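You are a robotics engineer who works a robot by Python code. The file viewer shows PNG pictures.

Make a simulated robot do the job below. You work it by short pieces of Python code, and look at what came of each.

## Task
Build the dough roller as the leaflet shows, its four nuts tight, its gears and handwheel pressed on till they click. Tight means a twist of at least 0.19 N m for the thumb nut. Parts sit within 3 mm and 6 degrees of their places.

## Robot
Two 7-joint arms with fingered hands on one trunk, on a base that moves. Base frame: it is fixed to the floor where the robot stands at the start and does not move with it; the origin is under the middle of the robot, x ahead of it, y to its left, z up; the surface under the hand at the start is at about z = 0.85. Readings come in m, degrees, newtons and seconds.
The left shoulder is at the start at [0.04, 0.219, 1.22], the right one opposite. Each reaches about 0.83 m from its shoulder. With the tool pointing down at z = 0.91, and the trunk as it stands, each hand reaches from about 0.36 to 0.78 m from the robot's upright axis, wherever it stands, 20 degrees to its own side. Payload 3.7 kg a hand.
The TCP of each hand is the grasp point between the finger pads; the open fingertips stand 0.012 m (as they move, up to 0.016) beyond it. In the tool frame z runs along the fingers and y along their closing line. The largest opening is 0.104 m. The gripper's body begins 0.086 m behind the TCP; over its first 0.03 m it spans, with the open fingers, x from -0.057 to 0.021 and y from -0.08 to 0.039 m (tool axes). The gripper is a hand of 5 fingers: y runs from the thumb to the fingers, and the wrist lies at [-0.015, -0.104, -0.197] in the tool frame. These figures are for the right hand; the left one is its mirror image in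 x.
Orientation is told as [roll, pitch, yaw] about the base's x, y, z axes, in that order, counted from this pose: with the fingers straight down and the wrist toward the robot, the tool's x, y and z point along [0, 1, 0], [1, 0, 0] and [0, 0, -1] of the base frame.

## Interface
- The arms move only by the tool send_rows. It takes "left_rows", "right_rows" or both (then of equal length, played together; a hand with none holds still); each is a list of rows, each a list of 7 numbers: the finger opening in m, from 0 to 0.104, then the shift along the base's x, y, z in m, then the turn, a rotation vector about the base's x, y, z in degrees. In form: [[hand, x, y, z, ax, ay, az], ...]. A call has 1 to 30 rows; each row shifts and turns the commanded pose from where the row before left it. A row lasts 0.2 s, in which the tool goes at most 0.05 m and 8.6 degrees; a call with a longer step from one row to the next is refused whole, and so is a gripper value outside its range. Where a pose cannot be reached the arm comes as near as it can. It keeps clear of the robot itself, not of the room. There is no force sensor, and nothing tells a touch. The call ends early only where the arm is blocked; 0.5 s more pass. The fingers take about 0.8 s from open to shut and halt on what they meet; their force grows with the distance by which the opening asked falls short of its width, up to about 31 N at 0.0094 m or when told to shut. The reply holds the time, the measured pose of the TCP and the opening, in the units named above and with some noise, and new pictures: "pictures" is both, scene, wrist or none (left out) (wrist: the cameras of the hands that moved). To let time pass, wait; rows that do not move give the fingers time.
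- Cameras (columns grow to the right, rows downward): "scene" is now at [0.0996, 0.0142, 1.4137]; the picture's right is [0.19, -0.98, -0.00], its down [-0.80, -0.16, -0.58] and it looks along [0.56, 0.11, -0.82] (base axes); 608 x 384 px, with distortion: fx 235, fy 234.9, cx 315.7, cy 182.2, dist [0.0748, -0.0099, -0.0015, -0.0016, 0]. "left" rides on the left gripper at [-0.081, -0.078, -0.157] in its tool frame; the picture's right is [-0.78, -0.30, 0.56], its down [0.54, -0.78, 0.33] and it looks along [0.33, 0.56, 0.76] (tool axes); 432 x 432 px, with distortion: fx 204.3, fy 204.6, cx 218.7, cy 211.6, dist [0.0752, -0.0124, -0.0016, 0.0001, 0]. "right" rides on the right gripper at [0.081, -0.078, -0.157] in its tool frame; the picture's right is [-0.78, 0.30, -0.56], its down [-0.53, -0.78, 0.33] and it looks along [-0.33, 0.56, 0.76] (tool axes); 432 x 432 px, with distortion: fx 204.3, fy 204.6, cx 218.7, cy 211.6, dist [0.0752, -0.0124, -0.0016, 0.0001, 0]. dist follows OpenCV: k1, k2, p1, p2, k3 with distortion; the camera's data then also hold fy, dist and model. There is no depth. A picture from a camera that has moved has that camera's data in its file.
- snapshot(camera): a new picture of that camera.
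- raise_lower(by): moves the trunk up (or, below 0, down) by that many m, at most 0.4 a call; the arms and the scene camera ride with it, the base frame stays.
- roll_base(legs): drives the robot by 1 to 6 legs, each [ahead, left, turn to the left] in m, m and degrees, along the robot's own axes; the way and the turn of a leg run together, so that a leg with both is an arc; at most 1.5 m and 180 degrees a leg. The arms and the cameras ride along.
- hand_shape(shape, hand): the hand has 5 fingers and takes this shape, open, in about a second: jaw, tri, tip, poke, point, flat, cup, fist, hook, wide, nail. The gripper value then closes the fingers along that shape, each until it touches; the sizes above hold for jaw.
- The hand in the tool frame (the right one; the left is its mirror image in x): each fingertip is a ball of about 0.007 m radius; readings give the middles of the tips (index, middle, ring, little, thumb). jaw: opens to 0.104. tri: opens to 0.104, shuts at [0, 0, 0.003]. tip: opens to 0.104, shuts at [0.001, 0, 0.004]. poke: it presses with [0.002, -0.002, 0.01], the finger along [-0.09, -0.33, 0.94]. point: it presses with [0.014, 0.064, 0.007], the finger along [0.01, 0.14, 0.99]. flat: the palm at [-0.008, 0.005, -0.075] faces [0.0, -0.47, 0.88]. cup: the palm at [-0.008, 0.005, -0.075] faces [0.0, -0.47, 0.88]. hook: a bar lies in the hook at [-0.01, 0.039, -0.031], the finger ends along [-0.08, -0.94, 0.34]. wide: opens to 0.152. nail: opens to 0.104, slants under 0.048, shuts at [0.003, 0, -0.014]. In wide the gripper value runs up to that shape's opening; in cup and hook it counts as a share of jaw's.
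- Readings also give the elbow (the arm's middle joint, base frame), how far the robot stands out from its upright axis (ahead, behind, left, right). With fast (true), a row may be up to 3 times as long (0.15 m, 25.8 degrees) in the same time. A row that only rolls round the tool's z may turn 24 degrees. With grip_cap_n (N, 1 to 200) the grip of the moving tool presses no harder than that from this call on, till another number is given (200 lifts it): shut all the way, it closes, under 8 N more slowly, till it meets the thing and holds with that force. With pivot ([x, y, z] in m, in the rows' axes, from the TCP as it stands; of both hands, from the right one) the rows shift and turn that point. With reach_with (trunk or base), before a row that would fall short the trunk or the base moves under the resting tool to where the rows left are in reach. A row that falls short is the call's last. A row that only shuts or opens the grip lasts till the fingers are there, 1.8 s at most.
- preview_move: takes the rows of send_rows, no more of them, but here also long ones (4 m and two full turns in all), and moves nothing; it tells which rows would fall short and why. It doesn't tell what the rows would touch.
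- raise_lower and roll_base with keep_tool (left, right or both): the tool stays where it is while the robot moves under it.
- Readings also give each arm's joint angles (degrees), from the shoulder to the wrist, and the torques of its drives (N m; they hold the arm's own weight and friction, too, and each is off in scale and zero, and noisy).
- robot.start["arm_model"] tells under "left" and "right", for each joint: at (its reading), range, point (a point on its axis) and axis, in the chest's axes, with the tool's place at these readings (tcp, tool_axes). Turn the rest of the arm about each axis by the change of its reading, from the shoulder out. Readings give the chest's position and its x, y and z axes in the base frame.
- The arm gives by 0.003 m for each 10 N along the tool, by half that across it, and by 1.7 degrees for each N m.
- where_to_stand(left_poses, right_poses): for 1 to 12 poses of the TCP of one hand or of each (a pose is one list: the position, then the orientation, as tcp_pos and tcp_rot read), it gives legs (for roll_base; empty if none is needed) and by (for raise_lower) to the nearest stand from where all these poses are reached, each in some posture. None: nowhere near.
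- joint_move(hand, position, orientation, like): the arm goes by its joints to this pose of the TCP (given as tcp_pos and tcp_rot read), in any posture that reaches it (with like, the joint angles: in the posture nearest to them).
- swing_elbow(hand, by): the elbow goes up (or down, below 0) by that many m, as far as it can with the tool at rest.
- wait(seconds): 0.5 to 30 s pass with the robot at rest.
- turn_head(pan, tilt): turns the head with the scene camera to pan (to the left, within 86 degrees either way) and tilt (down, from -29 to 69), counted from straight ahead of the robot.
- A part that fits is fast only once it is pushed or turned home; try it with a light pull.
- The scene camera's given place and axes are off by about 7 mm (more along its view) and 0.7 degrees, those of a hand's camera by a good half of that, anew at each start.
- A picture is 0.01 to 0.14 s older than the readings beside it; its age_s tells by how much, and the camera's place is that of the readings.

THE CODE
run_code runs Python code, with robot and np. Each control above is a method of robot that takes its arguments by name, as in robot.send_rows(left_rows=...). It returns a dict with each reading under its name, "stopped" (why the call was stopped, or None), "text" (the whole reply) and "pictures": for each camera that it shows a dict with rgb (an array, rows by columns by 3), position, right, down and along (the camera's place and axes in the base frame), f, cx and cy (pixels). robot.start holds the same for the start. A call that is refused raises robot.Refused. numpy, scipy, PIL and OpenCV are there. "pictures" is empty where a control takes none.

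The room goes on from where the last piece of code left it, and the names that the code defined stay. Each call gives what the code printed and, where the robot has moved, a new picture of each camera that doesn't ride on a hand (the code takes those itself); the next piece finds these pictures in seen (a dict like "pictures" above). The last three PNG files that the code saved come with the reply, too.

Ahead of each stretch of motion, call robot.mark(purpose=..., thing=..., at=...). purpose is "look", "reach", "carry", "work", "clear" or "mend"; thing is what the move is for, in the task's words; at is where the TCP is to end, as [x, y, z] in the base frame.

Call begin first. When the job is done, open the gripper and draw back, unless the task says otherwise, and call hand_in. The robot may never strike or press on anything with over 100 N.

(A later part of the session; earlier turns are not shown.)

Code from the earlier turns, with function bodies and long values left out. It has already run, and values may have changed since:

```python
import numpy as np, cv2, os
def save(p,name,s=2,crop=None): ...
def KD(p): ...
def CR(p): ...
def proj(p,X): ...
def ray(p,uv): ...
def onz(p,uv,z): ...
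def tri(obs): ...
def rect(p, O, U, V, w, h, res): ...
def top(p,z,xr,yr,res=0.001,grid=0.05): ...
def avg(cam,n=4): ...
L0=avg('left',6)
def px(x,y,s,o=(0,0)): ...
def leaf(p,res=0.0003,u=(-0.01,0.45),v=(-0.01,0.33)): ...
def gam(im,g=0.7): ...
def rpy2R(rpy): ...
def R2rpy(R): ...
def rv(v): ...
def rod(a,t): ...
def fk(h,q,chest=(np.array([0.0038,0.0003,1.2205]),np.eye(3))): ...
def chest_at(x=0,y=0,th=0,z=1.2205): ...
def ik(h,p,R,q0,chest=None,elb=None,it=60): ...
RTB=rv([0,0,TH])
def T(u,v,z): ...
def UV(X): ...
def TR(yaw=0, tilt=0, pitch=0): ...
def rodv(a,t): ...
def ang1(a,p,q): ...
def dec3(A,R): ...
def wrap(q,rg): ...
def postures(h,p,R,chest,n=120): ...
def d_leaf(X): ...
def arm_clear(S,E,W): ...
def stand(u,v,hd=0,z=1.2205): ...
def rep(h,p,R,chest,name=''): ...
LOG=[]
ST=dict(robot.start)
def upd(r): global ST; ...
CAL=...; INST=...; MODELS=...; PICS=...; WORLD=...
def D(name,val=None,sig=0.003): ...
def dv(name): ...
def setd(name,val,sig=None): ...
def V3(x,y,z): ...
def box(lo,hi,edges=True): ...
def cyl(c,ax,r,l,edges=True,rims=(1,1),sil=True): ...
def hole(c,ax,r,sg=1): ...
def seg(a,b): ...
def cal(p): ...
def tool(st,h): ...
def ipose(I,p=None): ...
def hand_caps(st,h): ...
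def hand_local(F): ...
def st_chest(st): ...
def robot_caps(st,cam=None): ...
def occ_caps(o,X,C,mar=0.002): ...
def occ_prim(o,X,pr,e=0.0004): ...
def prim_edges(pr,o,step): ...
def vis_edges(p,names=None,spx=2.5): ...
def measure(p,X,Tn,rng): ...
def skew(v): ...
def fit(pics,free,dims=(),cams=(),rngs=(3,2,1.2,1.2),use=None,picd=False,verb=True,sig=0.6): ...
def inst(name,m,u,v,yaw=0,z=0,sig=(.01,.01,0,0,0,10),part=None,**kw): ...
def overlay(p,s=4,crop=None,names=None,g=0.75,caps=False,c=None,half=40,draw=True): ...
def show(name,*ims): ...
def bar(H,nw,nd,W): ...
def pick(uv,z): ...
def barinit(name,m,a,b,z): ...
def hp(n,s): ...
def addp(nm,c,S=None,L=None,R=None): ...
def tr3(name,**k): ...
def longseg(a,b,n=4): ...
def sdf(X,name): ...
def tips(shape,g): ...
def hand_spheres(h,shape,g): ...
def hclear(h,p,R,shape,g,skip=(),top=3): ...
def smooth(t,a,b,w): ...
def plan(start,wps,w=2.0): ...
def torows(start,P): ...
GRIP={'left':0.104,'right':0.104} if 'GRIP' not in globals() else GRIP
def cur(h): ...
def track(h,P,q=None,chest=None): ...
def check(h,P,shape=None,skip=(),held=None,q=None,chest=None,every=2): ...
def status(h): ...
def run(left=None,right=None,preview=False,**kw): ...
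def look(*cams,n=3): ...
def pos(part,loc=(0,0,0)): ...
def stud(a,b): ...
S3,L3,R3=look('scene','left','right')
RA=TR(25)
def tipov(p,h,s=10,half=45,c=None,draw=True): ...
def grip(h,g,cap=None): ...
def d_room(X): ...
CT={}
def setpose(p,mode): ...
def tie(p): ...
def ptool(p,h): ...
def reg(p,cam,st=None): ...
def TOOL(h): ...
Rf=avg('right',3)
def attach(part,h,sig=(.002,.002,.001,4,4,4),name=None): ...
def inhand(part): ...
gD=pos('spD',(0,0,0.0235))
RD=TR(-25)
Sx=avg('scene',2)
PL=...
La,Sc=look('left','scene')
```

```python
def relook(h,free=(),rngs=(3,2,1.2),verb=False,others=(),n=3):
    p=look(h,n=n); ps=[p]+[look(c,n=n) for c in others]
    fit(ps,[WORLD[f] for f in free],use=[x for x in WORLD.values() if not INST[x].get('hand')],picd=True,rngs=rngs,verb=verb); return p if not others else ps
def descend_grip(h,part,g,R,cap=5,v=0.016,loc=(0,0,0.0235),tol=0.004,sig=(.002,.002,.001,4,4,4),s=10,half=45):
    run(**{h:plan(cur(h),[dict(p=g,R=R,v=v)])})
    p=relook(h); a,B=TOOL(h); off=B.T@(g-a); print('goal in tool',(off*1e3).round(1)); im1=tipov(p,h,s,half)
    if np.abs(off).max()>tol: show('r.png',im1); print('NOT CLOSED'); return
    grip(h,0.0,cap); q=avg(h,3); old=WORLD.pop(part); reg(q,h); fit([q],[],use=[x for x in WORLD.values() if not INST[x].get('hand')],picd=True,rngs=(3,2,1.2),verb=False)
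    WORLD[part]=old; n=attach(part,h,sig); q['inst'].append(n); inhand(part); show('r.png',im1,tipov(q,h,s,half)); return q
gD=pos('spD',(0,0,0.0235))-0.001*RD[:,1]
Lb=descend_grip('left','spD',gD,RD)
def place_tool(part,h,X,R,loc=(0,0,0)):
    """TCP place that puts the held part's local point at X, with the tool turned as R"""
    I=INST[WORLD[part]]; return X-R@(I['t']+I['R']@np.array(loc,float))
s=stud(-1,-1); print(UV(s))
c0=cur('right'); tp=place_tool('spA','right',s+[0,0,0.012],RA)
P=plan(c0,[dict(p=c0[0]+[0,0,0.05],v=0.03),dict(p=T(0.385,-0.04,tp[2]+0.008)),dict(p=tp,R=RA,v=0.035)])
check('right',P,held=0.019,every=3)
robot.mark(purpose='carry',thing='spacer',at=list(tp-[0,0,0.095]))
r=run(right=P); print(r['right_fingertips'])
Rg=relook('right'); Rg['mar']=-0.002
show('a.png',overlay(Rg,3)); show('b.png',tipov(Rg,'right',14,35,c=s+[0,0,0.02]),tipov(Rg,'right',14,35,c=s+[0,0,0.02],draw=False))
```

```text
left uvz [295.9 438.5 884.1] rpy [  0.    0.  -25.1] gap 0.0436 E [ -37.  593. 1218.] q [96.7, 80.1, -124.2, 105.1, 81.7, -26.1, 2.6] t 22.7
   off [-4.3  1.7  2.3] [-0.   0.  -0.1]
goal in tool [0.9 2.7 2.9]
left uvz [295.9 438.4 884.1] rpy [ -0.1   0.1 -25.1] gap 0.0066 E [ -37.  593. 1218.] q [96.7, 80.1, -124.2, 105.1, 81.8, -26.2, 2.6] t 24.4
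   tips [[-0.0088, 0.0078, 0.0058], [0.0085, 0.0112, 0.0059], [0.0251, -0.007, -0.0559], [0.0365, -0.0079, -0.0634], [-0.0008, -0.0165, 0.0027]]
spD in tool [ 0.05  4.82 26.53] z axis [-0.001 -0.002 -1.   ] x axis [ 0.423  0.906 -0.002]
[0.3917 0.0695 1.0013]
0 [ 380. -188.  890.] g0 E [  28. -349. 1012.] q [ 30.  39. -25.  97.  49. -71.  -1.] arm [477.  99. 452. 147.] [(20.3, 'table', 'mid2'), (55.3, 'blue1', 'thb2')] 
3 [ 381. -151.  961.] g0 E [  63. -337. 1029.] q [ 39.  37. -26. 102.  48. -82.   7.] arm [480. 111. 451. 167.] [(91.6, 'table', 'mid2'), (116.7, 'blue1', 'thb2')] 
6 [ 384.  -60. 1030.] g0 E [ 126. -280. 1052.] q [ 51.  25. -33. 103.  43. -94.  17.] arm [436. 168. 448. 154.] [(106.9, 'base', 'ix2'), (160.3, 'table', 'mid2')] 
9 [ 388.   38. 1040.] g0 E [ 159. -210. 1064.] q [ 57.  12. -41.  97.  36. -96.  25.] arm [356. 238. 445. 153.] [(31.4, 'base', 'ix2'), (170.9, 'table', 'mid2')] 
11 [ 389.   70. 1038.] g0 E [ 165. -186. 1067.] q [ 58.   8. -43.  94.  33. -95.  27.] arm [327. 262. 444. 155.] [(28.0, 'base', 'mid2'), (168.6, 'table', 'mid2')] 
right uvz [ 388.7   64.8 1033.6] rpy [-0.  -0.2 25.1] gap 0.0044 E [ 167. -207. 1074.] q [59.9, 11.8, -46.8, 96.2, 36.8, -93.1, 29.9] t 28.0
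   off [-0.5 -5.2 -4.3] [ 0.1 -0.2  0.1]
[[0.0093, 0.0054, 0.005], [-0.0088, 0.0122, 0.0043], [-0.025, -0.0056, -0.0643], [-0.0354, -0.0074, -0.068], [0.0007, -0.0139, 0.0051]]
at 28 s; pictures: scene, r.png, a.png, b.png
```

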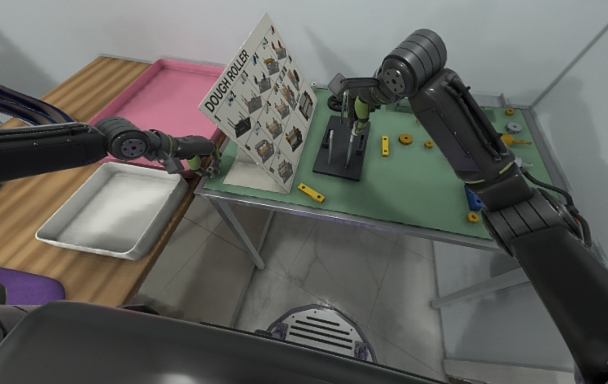

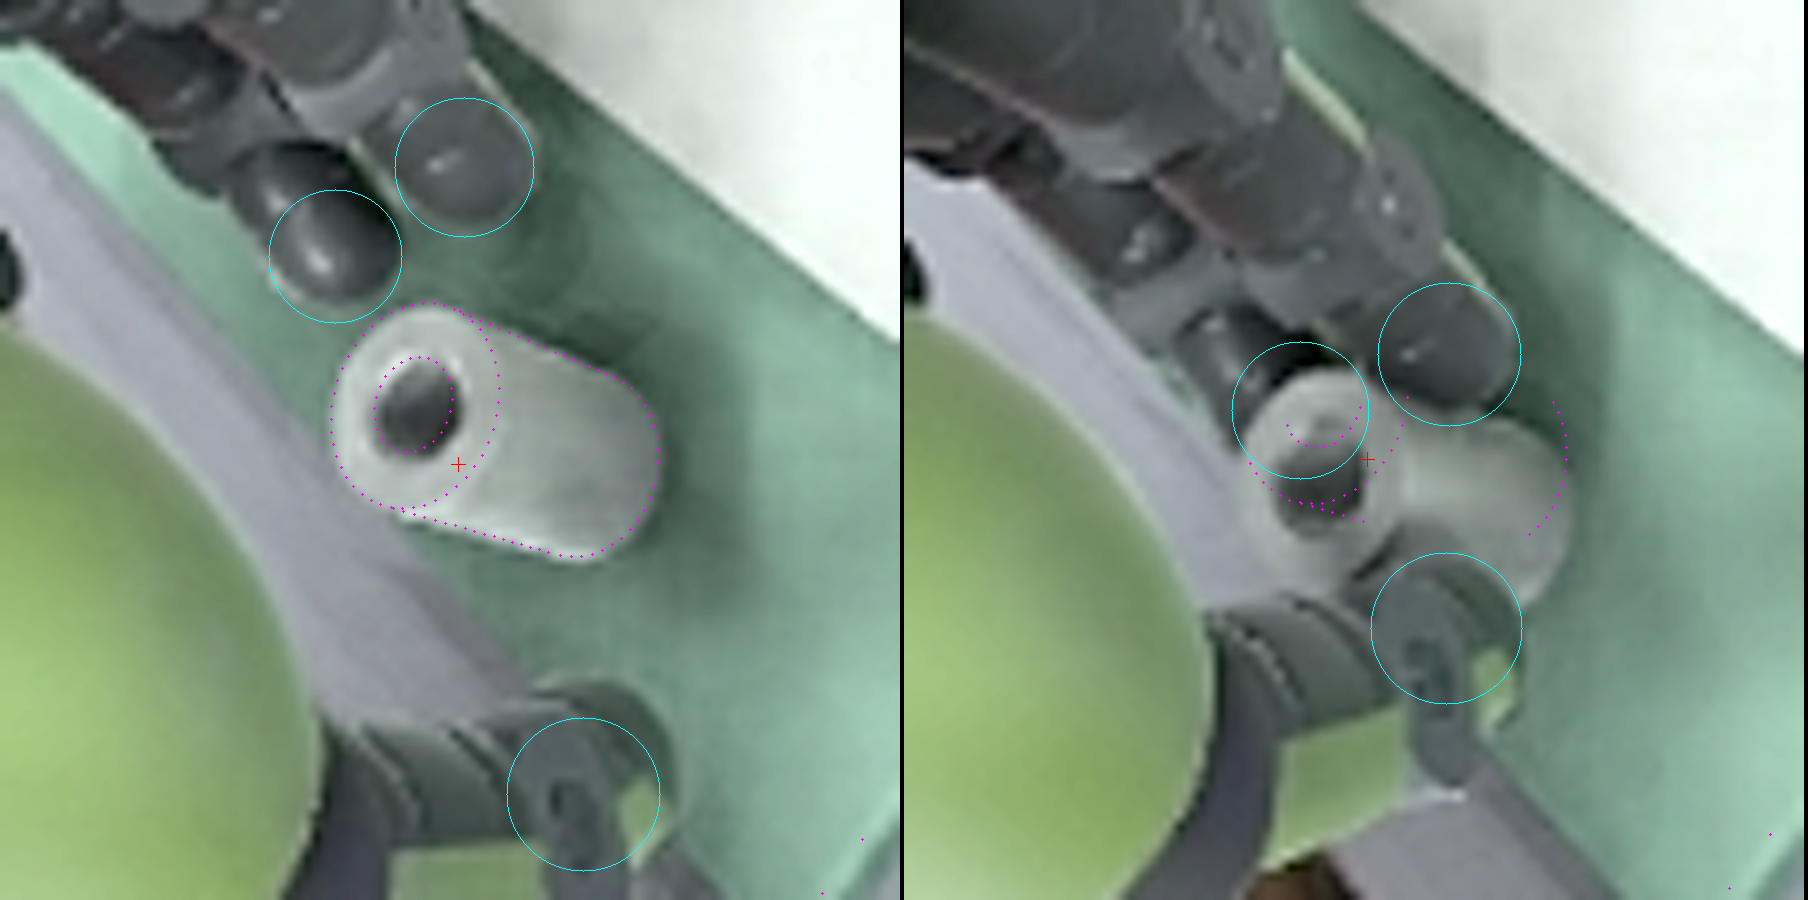

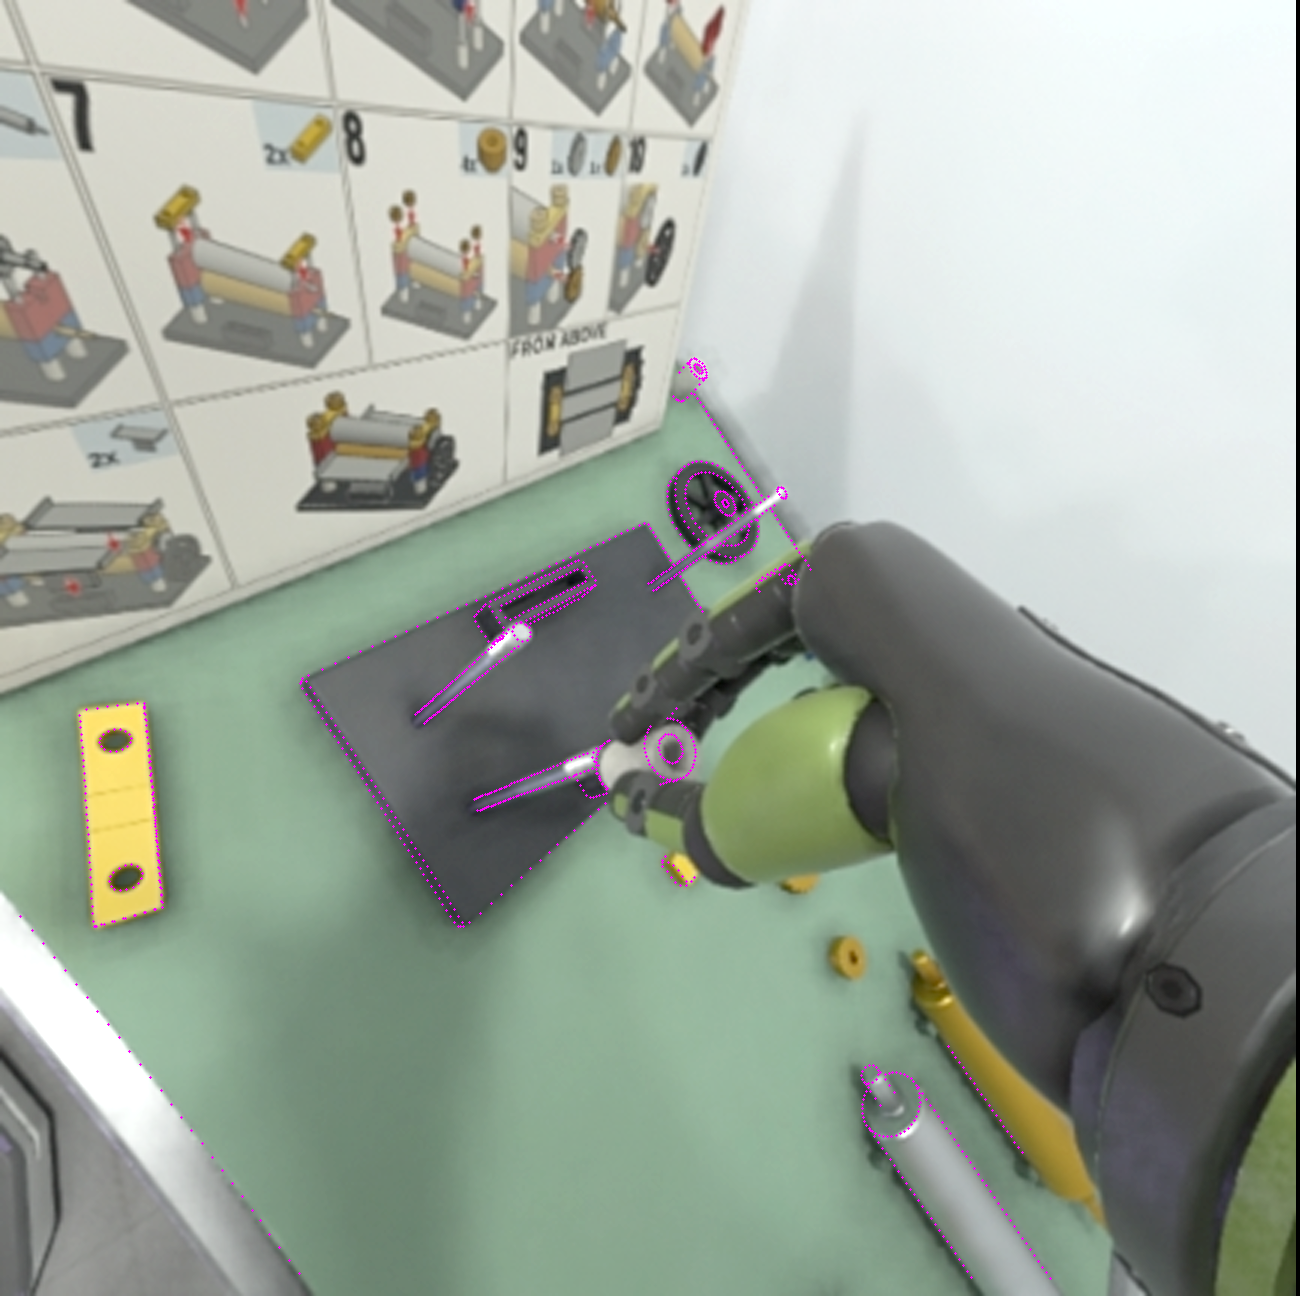

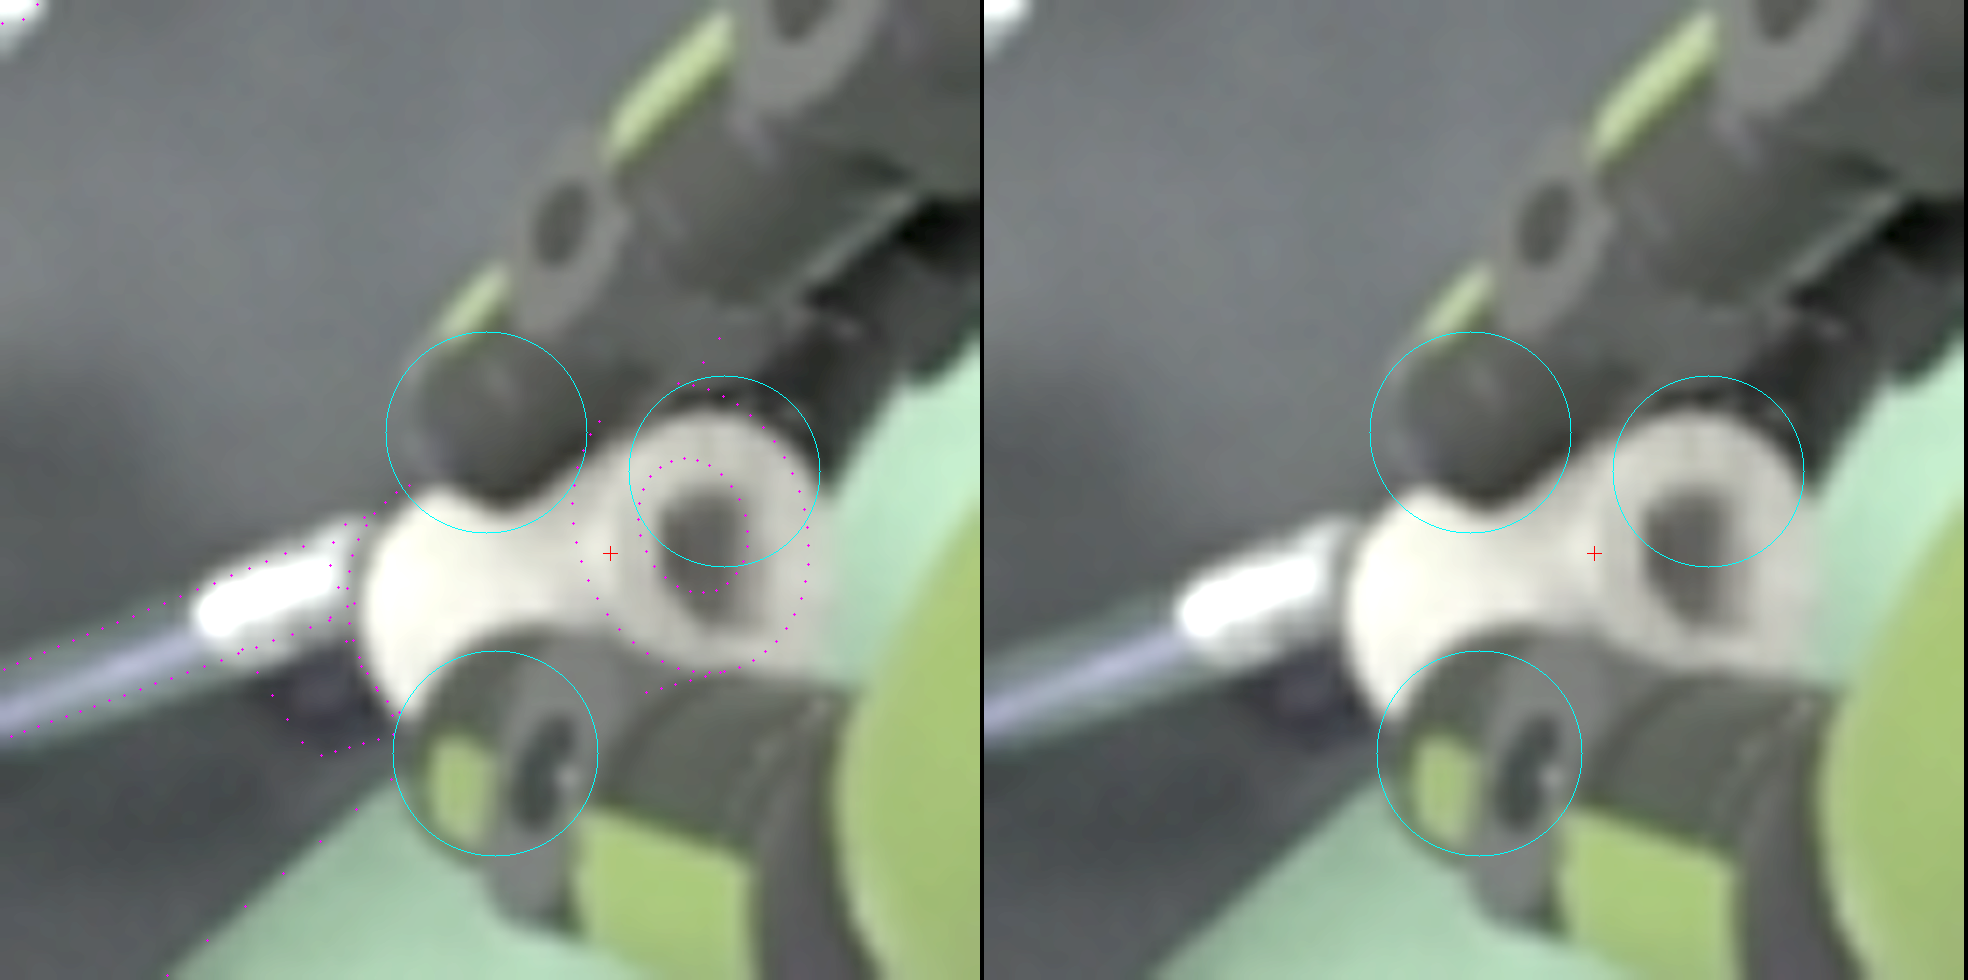

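```python
for p in (La,PICS[-3],Lb,Rg):
    h=p['cam']; a,B=tool(p['st'],h); c,Rc_=CT[h]; ag=p['given'][0]-B@c; pf=fk(h,p['st'][h+'_joint angles'],st_chest(p['st']))[0]
    print(h,p['st']['t'],'reading',(UV(a)*1e3).round(1),'from cam',(UV(ag)*1e3).round(1),'fk',(UV(pf)*1e3).round(1),'fit',(UV(ptool(p,h)[0])*1e3).round(1),np.degrees(p['d'][3:]).round(2))
for l in LOG[-9:]: print(l['t'],(UV(l['right_tcp_pos'])*1e3).round(1),(UV(l['left_tcp_pos'])*1e3).round(1),l['chest position'],l['chest axes'][2],l['robot x, y, heading'])
print(np.array(torows(c0,P)).sum(0),UV(np.array(torows(c0,P)).sum(0)[1:4]))
print(LOG[-1]['text'])
```

```text
left 20.7 reading [301.3 436.3 916.4] from cam [301.6 435.9 918.3] fk [299.3 437.5 919.6] fit [304.2 437.1 917.5] [ 0.01 -0.1   0.03]
left 22.7 reading [295.9 438.5 884.1] from cam [296.2 438.1 884. ] fk [293.2 437.6 885.3] fit [297.4 437.1 884.6] [ 0.06 -0.02  0.05]
left 24.4 reading [295.9 438.4 884.1] from cam [296.  437.9 884. ] fk [292.8 437.5 885.1] fit [296.8 438.3 884.8] [ 0.02 -0.03 -0.06]
right 28.0 reading [ 388.7   64.8 1033.6] from cam [ 388.1   65.9 1033.2] fk [ 385.7   65.9 1035.8] fit [ 388.2   64.8 1034.4] [0.03 0.07 0.03]
12.2 [ 383.  -191.3  909.2] [ 376.9  200.  1137.4] [-0.1554, 0.0381, 1.2213] [0.0027, 0.0, 1.0] [-0.1564, 0.0388, 9.4]
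13.3 [ 380.8 -189.7  881.6] [ 376.9  200.1 1137.5] [-0.1555, 0.0382, 1.2213] [0.0027, 0.0001, 1.0] [-0.1564, 0.0388, 9.4]
15.0 [ 380.1 -189.7  882.9] [ 376.8  200.1 1137.4] [-0.1555, 0.0382, 1.2213] [0.0026, 0.0001, 1.0] [-0.1564, 0.0388, 9.4]
16.1 [ 379.9 -189.7  882.8] [ 376.7  199.9 1137.5] [-0.1557, 0.0378, 1.2193] [0.0025, -0.0001, 1.0] [-0.1564, 0.0388, 9.4]
17.0 [ 380.  -189.6  882.9] [ 376.8  200.1 1137.4] [-0.1555, 0.0379, 1.2193] [0.0026, 0.0, 1.0] [-0.1564, 0.0388, 9.4]
20.7 [ 379.9 -187.9  883. ] [301.3 436.3 916.4] [-0.1567, 0.0395, 1.2194] [0.0016, 0.001, 1.0] [-0.1565, 0.0388, 9.4]
22.7 [ 380.1 -188.   882.8] [295.9 438.5 884.1] [-0.1566, 0.0395, 1.2194] [0.0017, 0.001, 1.0] [-0.1564, 0.0388, 9.4]
24.4 [ 380.  -188.1  882.8] [295.9 438.4 884.1] [-0.1566, 0.0394, 1.2194] [0.0017, 0.001, 1.0] [-0.1564, 0.0388, 9.4]
28.0 [ 388.7   64.8 1033.6] [296.  438.9 883.9] [-0.1557, 0.0417, 1.2195] [0.002, 0.0022, 1.0] [-0.1564, 0.0388, 9.4]
[ 0.     -0.0345  0.256   0.1551 -0.1323 -0.3352 -0.0995] [0.0092 0.2581 0.1551]
t: 28.0
left_tcp_pos: [0.2178, 0.4825, 0.8839]
left_tcp_rot: [-0.1, 0.1, -15.4]
left_finger_gap: 0.0088
left_shape: tri
left_fingertips: [[-0.0077, 0.0049, 0.0041], [0.009, 0.0109, 0.0035], [0.0241, -0.0038, -0.063], [0.0372, -0.0061, -0.0686], [0.0016, -0.0144, 0.0013]]
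left_joint angles: [96.7, 80.1, -124.2, 105.2, 81.3, -26.1, 3.0]
left_joint torques: [7.89, -2.27, 4.04, 0.38, -0.05, 0.52, 0.19]
left_elbow: [-0.1363, 0.5785, 1.2183]
right_tcp_pos: [0.3722, 0.1294, 1.0336]
right_tcp_rot: [0.0, -0.2, 34.8]
right_finger_gap: 0.0044
right_shape: tri
right_fingertips: [[0.0093, 0.0054, 0.005], [-0.0088, 0.0122, 0.0043], [-0.025, -0.0056, -0.0643], [-0.0354, -0.0074, -0.068], [0.0007, -0.0139, 0.0051]]
right_joint angles: [59.9, 11.8, -46.8, 96.2, 36.8, -93.1, 29.9]
right_joint torques: [14.43, -1.05, 4.83, 4.29, -0.22, 0.75, 0.12]
right_elbow: [0.1991, -0.176, 1.0737]
right joints allow a turn about the tool's z of: [130.0, -110.0]
trunk travel left (down, up): [-0.457, 0.015]
robot x, y, heading: [-0.1564, 0.0388, 9.4]
stands out: [0.592, 0.3, 0.597, 0.338]
chest position: [-0.1557, 0.0417, 1.2195]
chest axes: [[0.9864, 0.1641, -0.0023], [-0.1641, 0.9864, -0.0018], [0.002, 0.0022, 1.0]]
head pan, tilt: [11.1, 54.7]
at 28 s; pictures: none, as the robot has not moved
```

```python
CMD={'right':(T(0.3897,0.0671,1.0356),RA),'left':None}
src=open('fitlib.py').read()
src=src.replace("C+=[(mc,k,0.0105),(k,F[i],0.008)]","C+=[(mc,k,0.0105),(k,F[i],0.008)]")
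src=src.replace("""return [(a+B@(np.array(x)*s),a+B@(np.array(y)*s),r) for x,y,r in hand_local(F)]""","""rr={1:0.0066,3:0.0052,5:0.006,7:0.006,10:0.009}; return [(a+B@(np.array(x)*s),a+B@(np.array(y)*s),rr.get(i,r)) for i,(x,y,r) in enumerate(hand_local(F))]""")
src=src.replace("p.get('mar',0.002)","p.get('mar',0.0003) if INST[n].get('hand') else 0.004")
src=src.replace("""s=((LO-o)@LN)/np.where(np.abs(dn)<1e-9,1e-9,dn); Y=o+s[:,None]*(X-o)-LO; bad|=(s>0)&(s<1)&(Y@LU>-0.003)&(Y@LU<LW+0.003)""","""s=((LO-o)@LN)/np.where(np.abs(dn)<1e-9,1e-9,dn); Y=o+s[:,None]*(X-o)-LO; bad|=(s>0)&(s<1)&(Y@LU>-0.008)&(Y@LU<LW+0.005)""")
open('fitlib.py','w').write(src); exec(src)
for p in PICS: p.pop('caps',None); p.pop('mar',None)
for p in PICS:
    if p['cam']=='left' and p['st']['t']>20: p['inst']=[n for n in p['inst'] if n in ('spD','cap2') or n.startswith('spD')]
show('a.png',overlay(Rg,22,c=stud(-1,1)-[0,0,0.012],half=22,draw=False),overlay(L3,22,c=stud(-1,-1)-[0,0,0.01],half=22,draw=False))
show('b.png',overlay(Rg,22,c=stud(1,1)-[0,0,0.012],half=22,draw=False),overlay(L0,22,c=stud(-1,-1)-[0,0,0.01],half=22,draw=False))
```

```text
at 28 s; pictures: a.png, b.png
```

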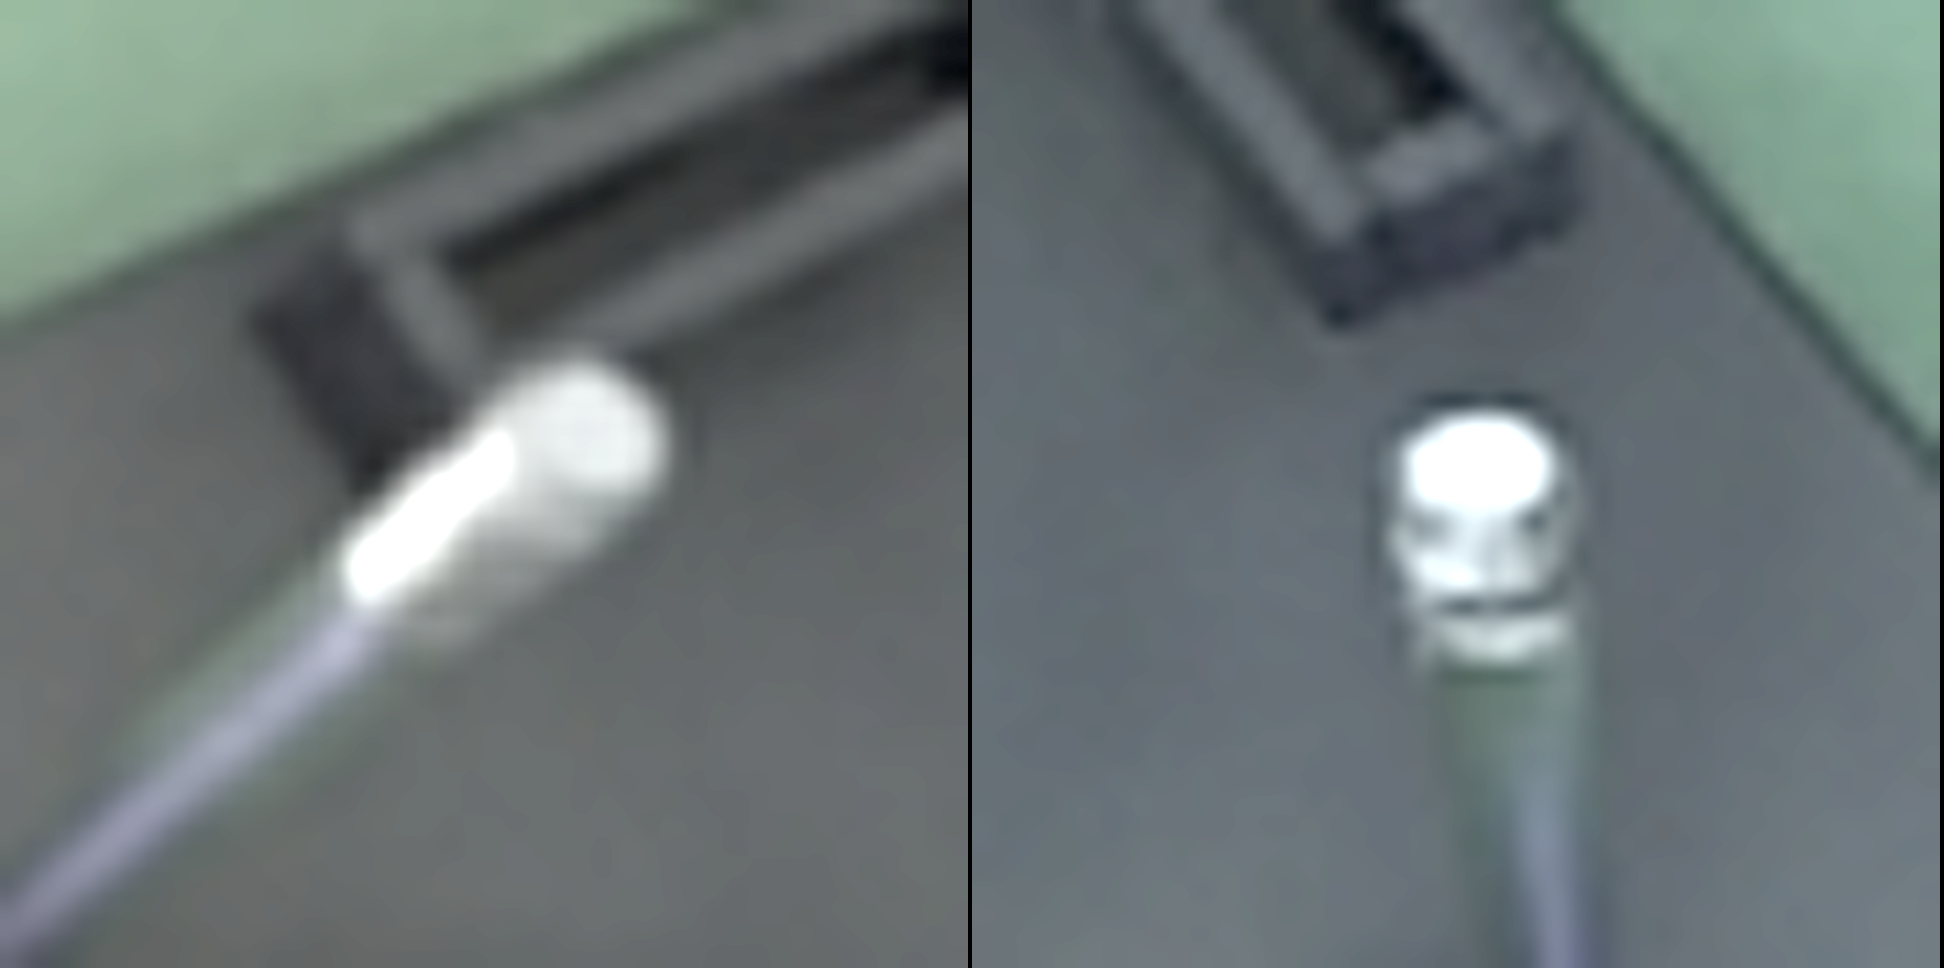

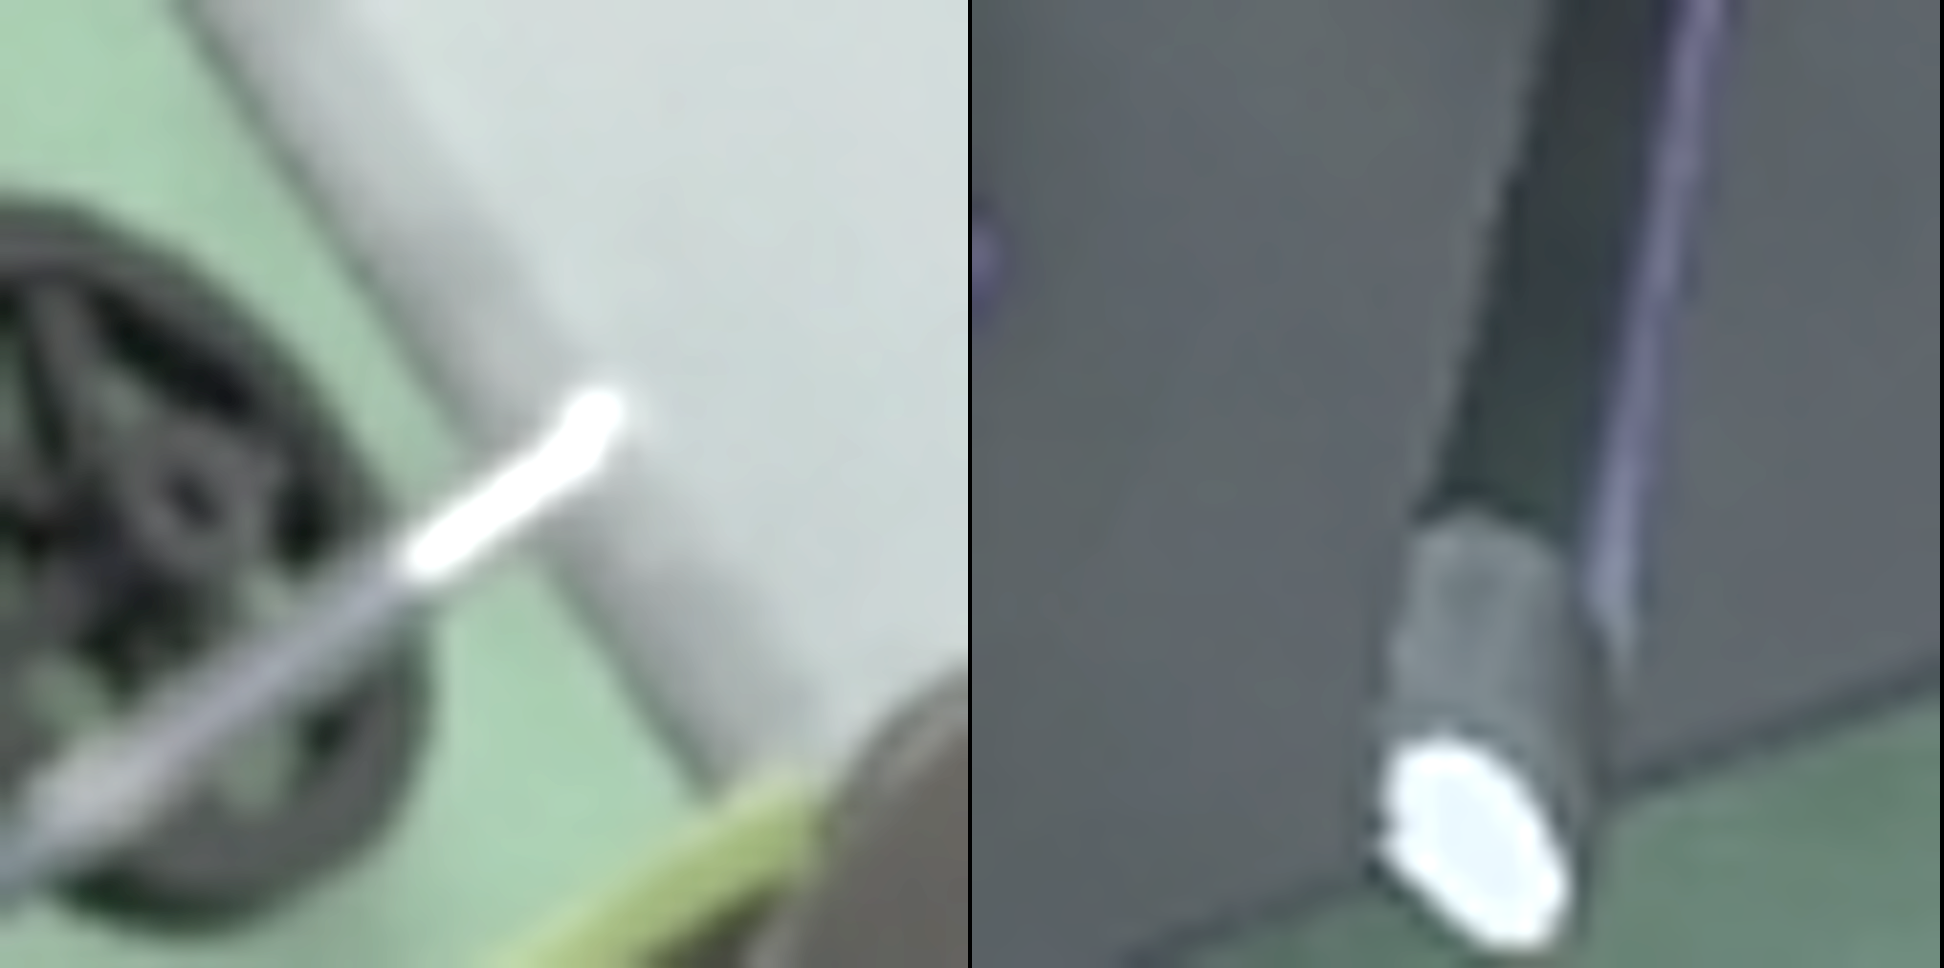

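```python
m=MODELS['base']
for pr in m[1:5]: pr['edges']=False
setd('tipL',0.001,0); setd('rs',0.004,0); setd('tipR',0.0032,0.0003)
def static(): return [n for n in INST if not INST[n].get('hand')]
def refit(verb=('base',),rngs=(1.5,1.2,1.0)):
    fit(PICS,static(),'all',CAL.keys(),rngs=rngs,picd=True,verb=list(verb))
refit(('base','spD'),(2,1.5,1.2,1.0))
print([(p['cam'][0],(UV(CR(p).T@p['d'][:3])*1e3).round(1).tolist()) for p in PICS if p['cam']!='scene'])
n=WORLD['spA']; I=INST[n]; I['t']=I['t']+[-0.0005,-0.002,0]; I['t0']=I['t'].copy()
for p in (Rf,Rg):
    fit([p],[n],rngs=(3,2,1.5,1.2),verb=True); inhand('spA')
print('bottom - stud',(UV(pos('spA')-stud(-1,-1))*1e3).round(2),'top',(UV(pos('spA',(0,0,0.03))-stud(-1,-1))*1e3).round(2))
show('b.png',tipov(Rg,'right',14,35,c=s+[0,0,0.02]),overlay(Rg,22,c=stud(-1,1)-[0,0,0.012],half=22))
```

```text
dims zt=857.7(2.5) blueH=27.5(0.1) nw=13.2(0.2) nd=12.0(3.0) barW=17.7(0.1) barL=79.7(0.1) sw=52.0(0.1) rh=4.5(0.0) redH=40.7(0.2) capH=11.4(0.1) capW=18.0(0.1) spR=9.5(0.0) spH=29.3(0.2) spr=4.4(0.1) nutR=12.5(0.0) nutH=14.4(0.2) nutr=4.1(0.1) gearR=20.0(3.0) gearH=11.6(0.3) gearr=4.4(0.1) bL=248.6(0.3) bW=139.0(0.2) bH=12.4(0.1) sl=183.4(0.4) sH=143.5(0.2) rR=19.4(0.1) rL=159.6(0.3) aR=5.7(0.2) aS=21.7(0.2) aL=23.0(1.9) gR=3.9(0.4) gL=17.6(2.3) wR=4.6(0.6) wL=17.6(2.3) gLs=16.4(1.9) tL=143.6(0.3) tW=60.6(2.9) tT=1.4(0.3) lH=11.2(0.3) lT=3.6(0.1) tabL=60.0(3.0) tabT=4.0(3.0) tabH=60.0(3.0) whR=43.8(0.1) whH=11.4(0.1) whr=33.7(0.1) hubR=11.0(0.2) hubH=8.7(0.2) hubr=3.4(0.2) kY=52.0(0.1) kL=71.3(0.3) kW=18.3(0.1) kH=34.7(0.1) kl=61.9(0.6) kw=9.1(0.1) tipR=3.3(0.1) mU=518.1(0.5) mV=969.4(9.0)
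scene [ 2.8 -3.6  1.2] [-0.55  0.08  0.01] sd [0.8 1.5 2.2] [0.04 0.05 0.05]
left [ 0.2 -2.2  1.4] [-0.15  0.05 -0.25] sd [1.5 1.1 2.1] [0.06 0.07 0.06]
right [-2.3 -1.1  0.2] [ 0.25  0.26 -0.04] sd [1.5 1.  2. ] [0.04 0.04 0.05]
spD uvz [299.8 438.1 857.7] rpy [-0. -0.  0.] sd [0.91 0.88 0.  ] [0. 0. 0.] n 324 mad 0.16
base uvz [484.   90.5 857.7] rpy [-0.   0.  -3.7] sd [0.8  0.76 0.  ] [0.  0.  0.1] n 3132 mad 0.18
[('l', [0.1, -0.1, -0.8]), ('r', [0.1, 0.4, 0.7]), ('l', [-0.7, -0.2, 0.9]), ('r', [-1.0, 0.3, 0.0]), ('r', [0.3, -0.4, -0.2]), ('r', [0.9, 0.6, -0.4]), ('r', [0.9, -0.2, -0.4]), ('r', [-0.4, -0.3, 0.0]), ('r', [-0.2, -0.1, -0.3]), ('l', [0.3, 0.9, -0.0]), ('l', [0.3, -0.7, -0.4]), ('l', [0.1, -0.2, 0.3]), ('r', [-0.4, 0.2, 0.7])]
spA_h24 uvz [ 381.8 -192.2  858.1] rpy [-2.5 -0.6  0. ] sd [0.47 0.62 0.89] [1.2 0.8 4. ] n 46 mad 0.20
spA in tool [-3.51  0.56 24.21] z axis [ 0.042  0.007 -0.999] x axis [-0.421  0.907 -0.011]
spA_h24 uvz [ 390.1   63.9 1009.9] rpy [ 1.5 -0.8  0.3] sd [0.45 0.57 0.9 ] [1.  0.7 4. ] n 42 mad 0.14
spA in tool [-2.19  1.24 24.19] z axis [-0.02  -0.023 -1.   ] x axis [-0.421  0.907 -0.012]
bottom - stud [-0.7  -6.56  8.76] top [-1.11 -7.34 38.75]
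at 28 s; pictures: b.png
```

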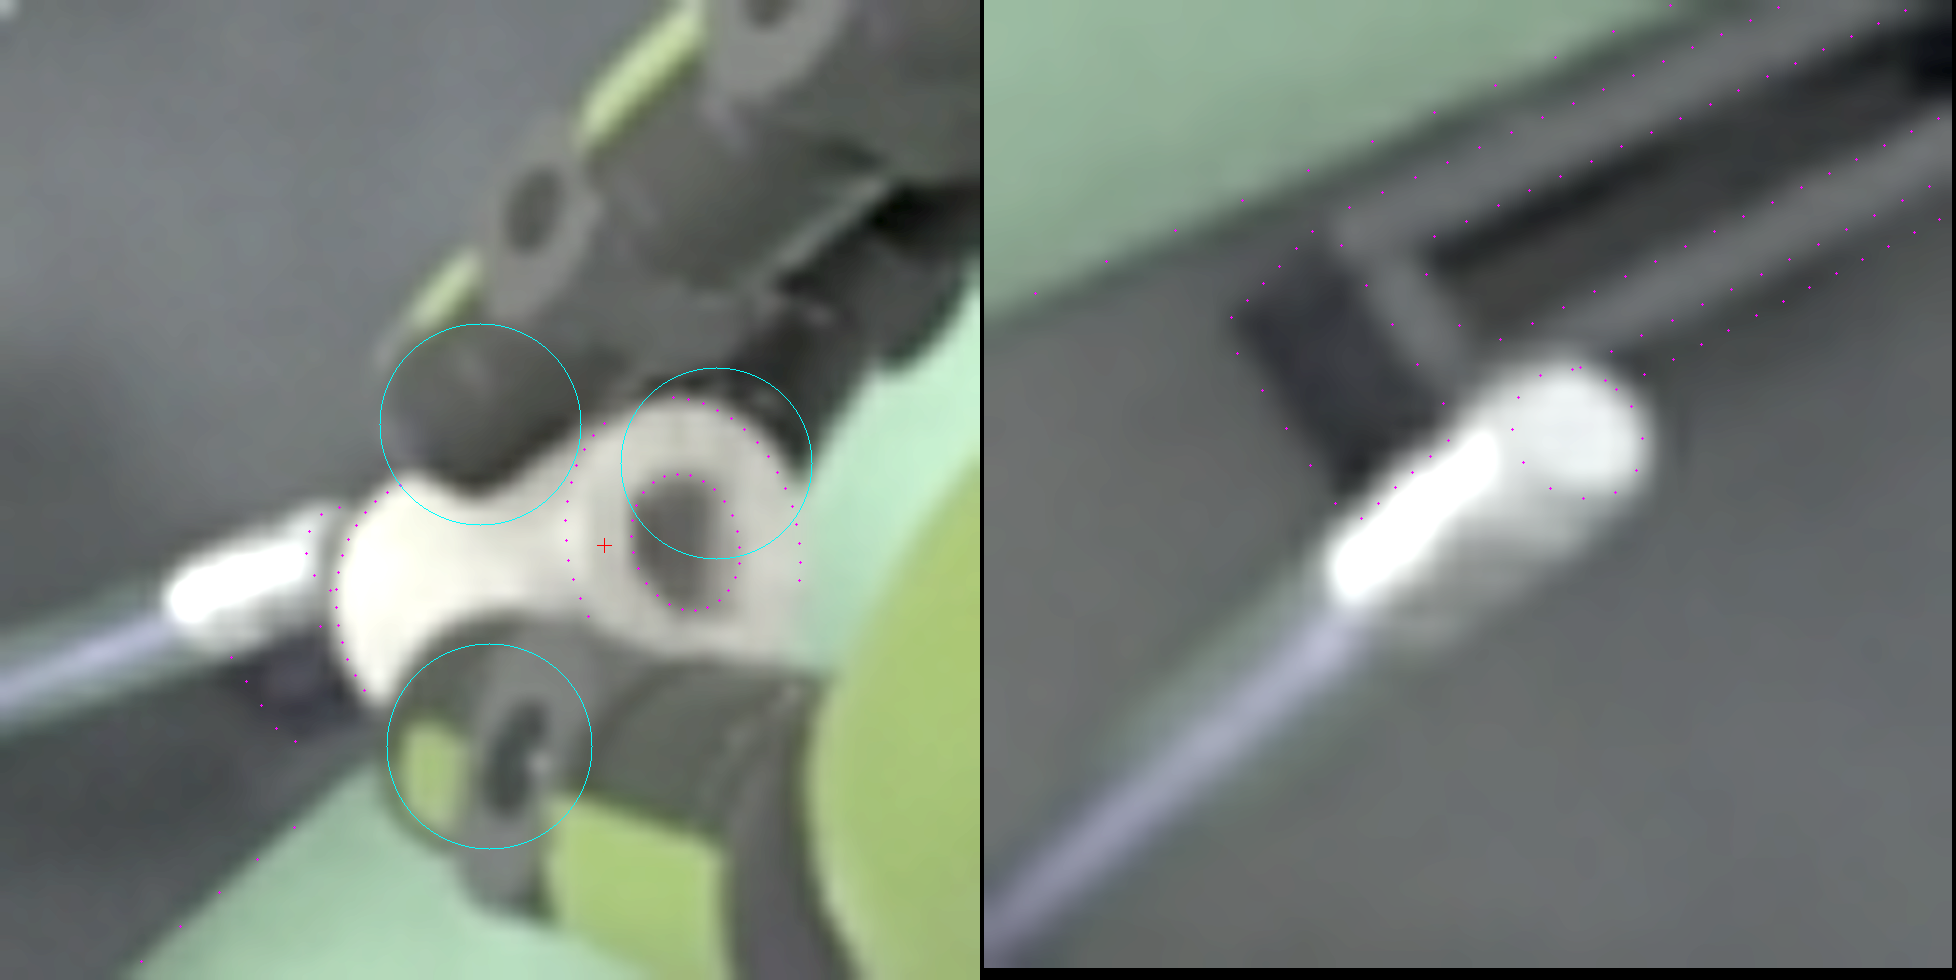

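```python
CMD={'right':(T(0.3897,0.0671,1.0356),RA),'left':(T(0.2969,0.4361,0.8811),RD)}; HIST={'left':[],'right':[]}
src2=open('movelib.py').read()
src2=src2.replace("def cur(h): a,B=TOOL(h); return a,B,GRIP[h]","def cur(h): return CMD[h][0].copy(),CMD[h][1].copy(),GRIP[h]")
src2=src2.replace("""    for i in range(0,n,30):
""","""    q0={h:list(ST[h+'_joint angles']) for h in rows}; c0={h:cur(h) for h in rows}
    for i in range(0,n,30):
""")
src2=src2.replace("""            status(h); a,B=TOOL(h);""","""            status(h); a,B=TOOL(h); CMD[h]=(P[-1][0].copy(),P[-1][1].copy()) if not r['stopped'] else (a,B); HIST[h].append(dict(c0=c0[h],P=P,q0=q0[h],st=LOG[-1]));""")
src2+='''
def rel(h,d=(0,0,0),om=(0,0,0),**k):
    """waypoint: the command moved by d (table axes) and turned by om (table axes)"""
    return dict(p=CMD[h][0]+RTB@np.array(d,float),R=rv(RTB@np.array(om,float))@CMD[h][1],**k)
def go(h,*wps,w=2.0,**kw): return run(**{h:plan(cur(h),list(wps),w)},**kw)
def heldfit(part,p,rngs=(2.5,1.5,1.2),verb=False): fit([p] if isinstance(p,dict) else p,[WORLD[part]],rngs=rngs,verb=verb); inhand(part)
'''
open('movelib.py','w').write(src2); exec(src2)
go('right',rel('right',(0.0007,0.0055,-0.0055),v=0.005),w=1)
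Rh=relook('right'); heldfit('spA',Rh)
print('bottom - stud',(UV(pos('spA')-stud(-1,-1))*1e3).round(2),'top',(UV(pos('spA',(0,0,0.03))-stud(-1,-1))*1e3).round(2),ST['right_fingertips'])
show('b.png',tipov(Rh,'right',14,35,c=s+[0,0,0.02]))
```

```text
right uvz [ 389.2   71.9 1029. ] rpy [-0.1 -0.1 25.1] gap 0.0046 E [ 167. -200. 1072.] q [59.7, 10.8, -47.5, 95.2, 35.9, -92.4, 30.2] t 28.9
   off [-1.2 -0.7 -1.1] [-0.  -0.1  0.1]
spA in tool [-2.    1.05 24.29] z axis [-0.022 -0.009 -1.   ] x axis [-0.421  0.907  0.001]
bottom - stud [0.68 0.44 3.36] top [ 0.65 -0.18 33.36] [[0.0095, 0.0062, 0.0055], [-0.0088, 0.0122, 0.0043], [-0.025, -0.0056, -0.0643], [-0.0354, -0.0074, -0.068], [0.0004, -0.0135, 0.0028]]
at 29 s; pictures: scene, b.png
```

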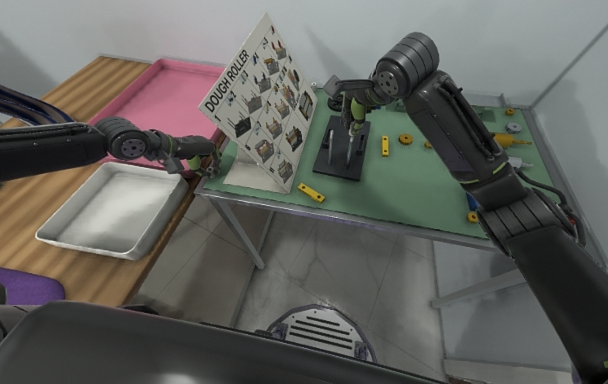

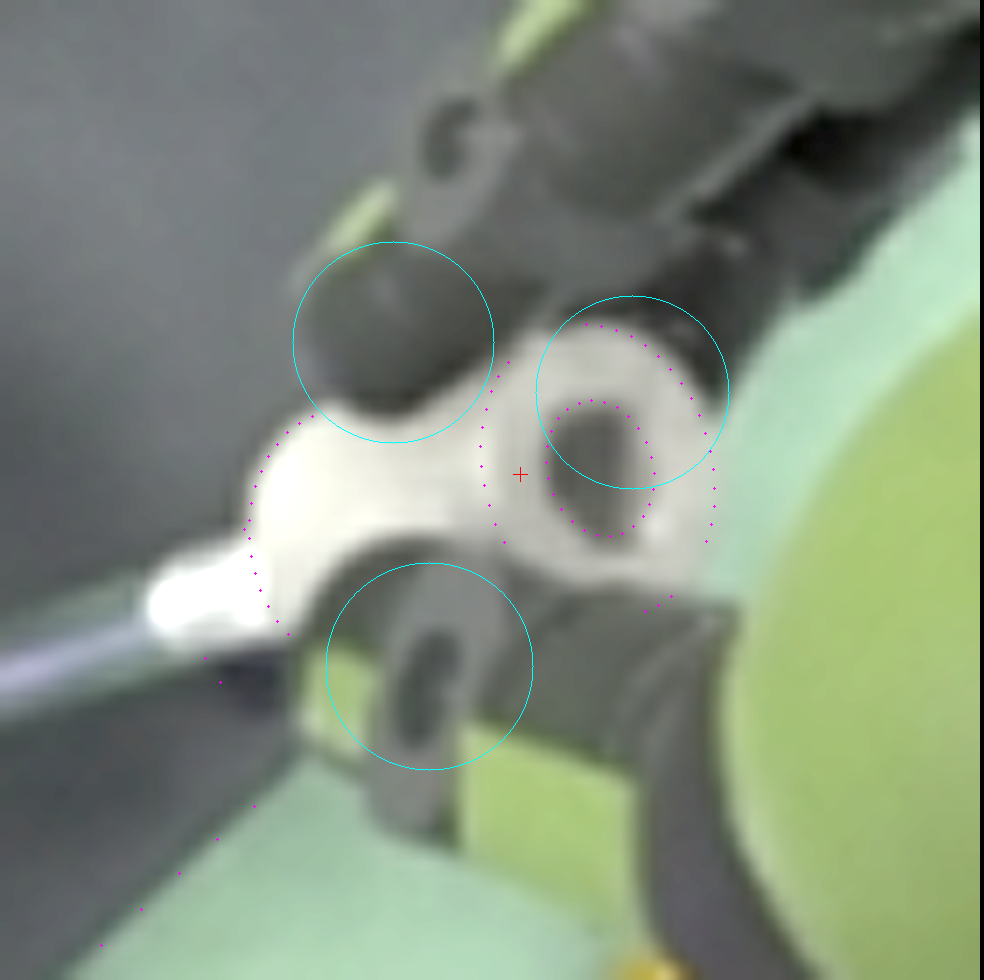

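```python
def axov(p,X,s=20,half=24,r=0.004,L=0.06,axis=(0,0,1.),extra=(),g=1.0,c=None):
    q=cal(p); uv0=proj(q,X if c is None else c)[0]; H,W=p['rgb'].shape[:2]; x0=int(np.clip(uv0[0]-half,0,W-2*half)); y0=int(np.clip(uv0[1]-half,0,H-2*half))
    im=cv2.resize(np.ascontiguousarray(p['rgb'][y0:y0+2*half,x0:x0+2*half]),None,fx=s,fy=s,interpolation=cv2.INTER_CUBIC); im=((im/255.)**g*255).astype(np.uint8)
    f=lambda X:np.round(((proj(q,X)-[x0,y0])+.5)*s-.5).astype(int); ax=np.array(axis); n=np.cross(ax,X-q['position']); n/=np.linalg.norm(n); m=np.cross(ax,n)
    for k in (-1,1):
        for a in f(X+k*r*n-np.linspace(0,L,30)[:,None]*ax): cv2.circle(im,(int(a[0]),int(a[1])),2,(255,0,0),-1)
    t=np.linspace(0,2*np.pi,24)[:,None]
    for a in f(X+0.8*r*(np.cos(t)*n+np.sin(t)*m)): cv2.circle(im,(int(a[0]),int(a[1])),2,(255,0,0),-1)
    for nm,Cc,Tn,Y in vis_edges(p,[WORLD.get(e,e) for e in extra],spx=1.5):
        for a in f(Y): cv2.circle(im,(int(a[0]),int(a[1])),2,(255,0,255),-1)
    return im
s=stud(-1,-1)
show('b.png',axov(Rh,s,16,30,extra=['spA']),axov(Rg,s,16,30,extra=['spA']))
```

```text
at 29 s; pictures: b.png
```

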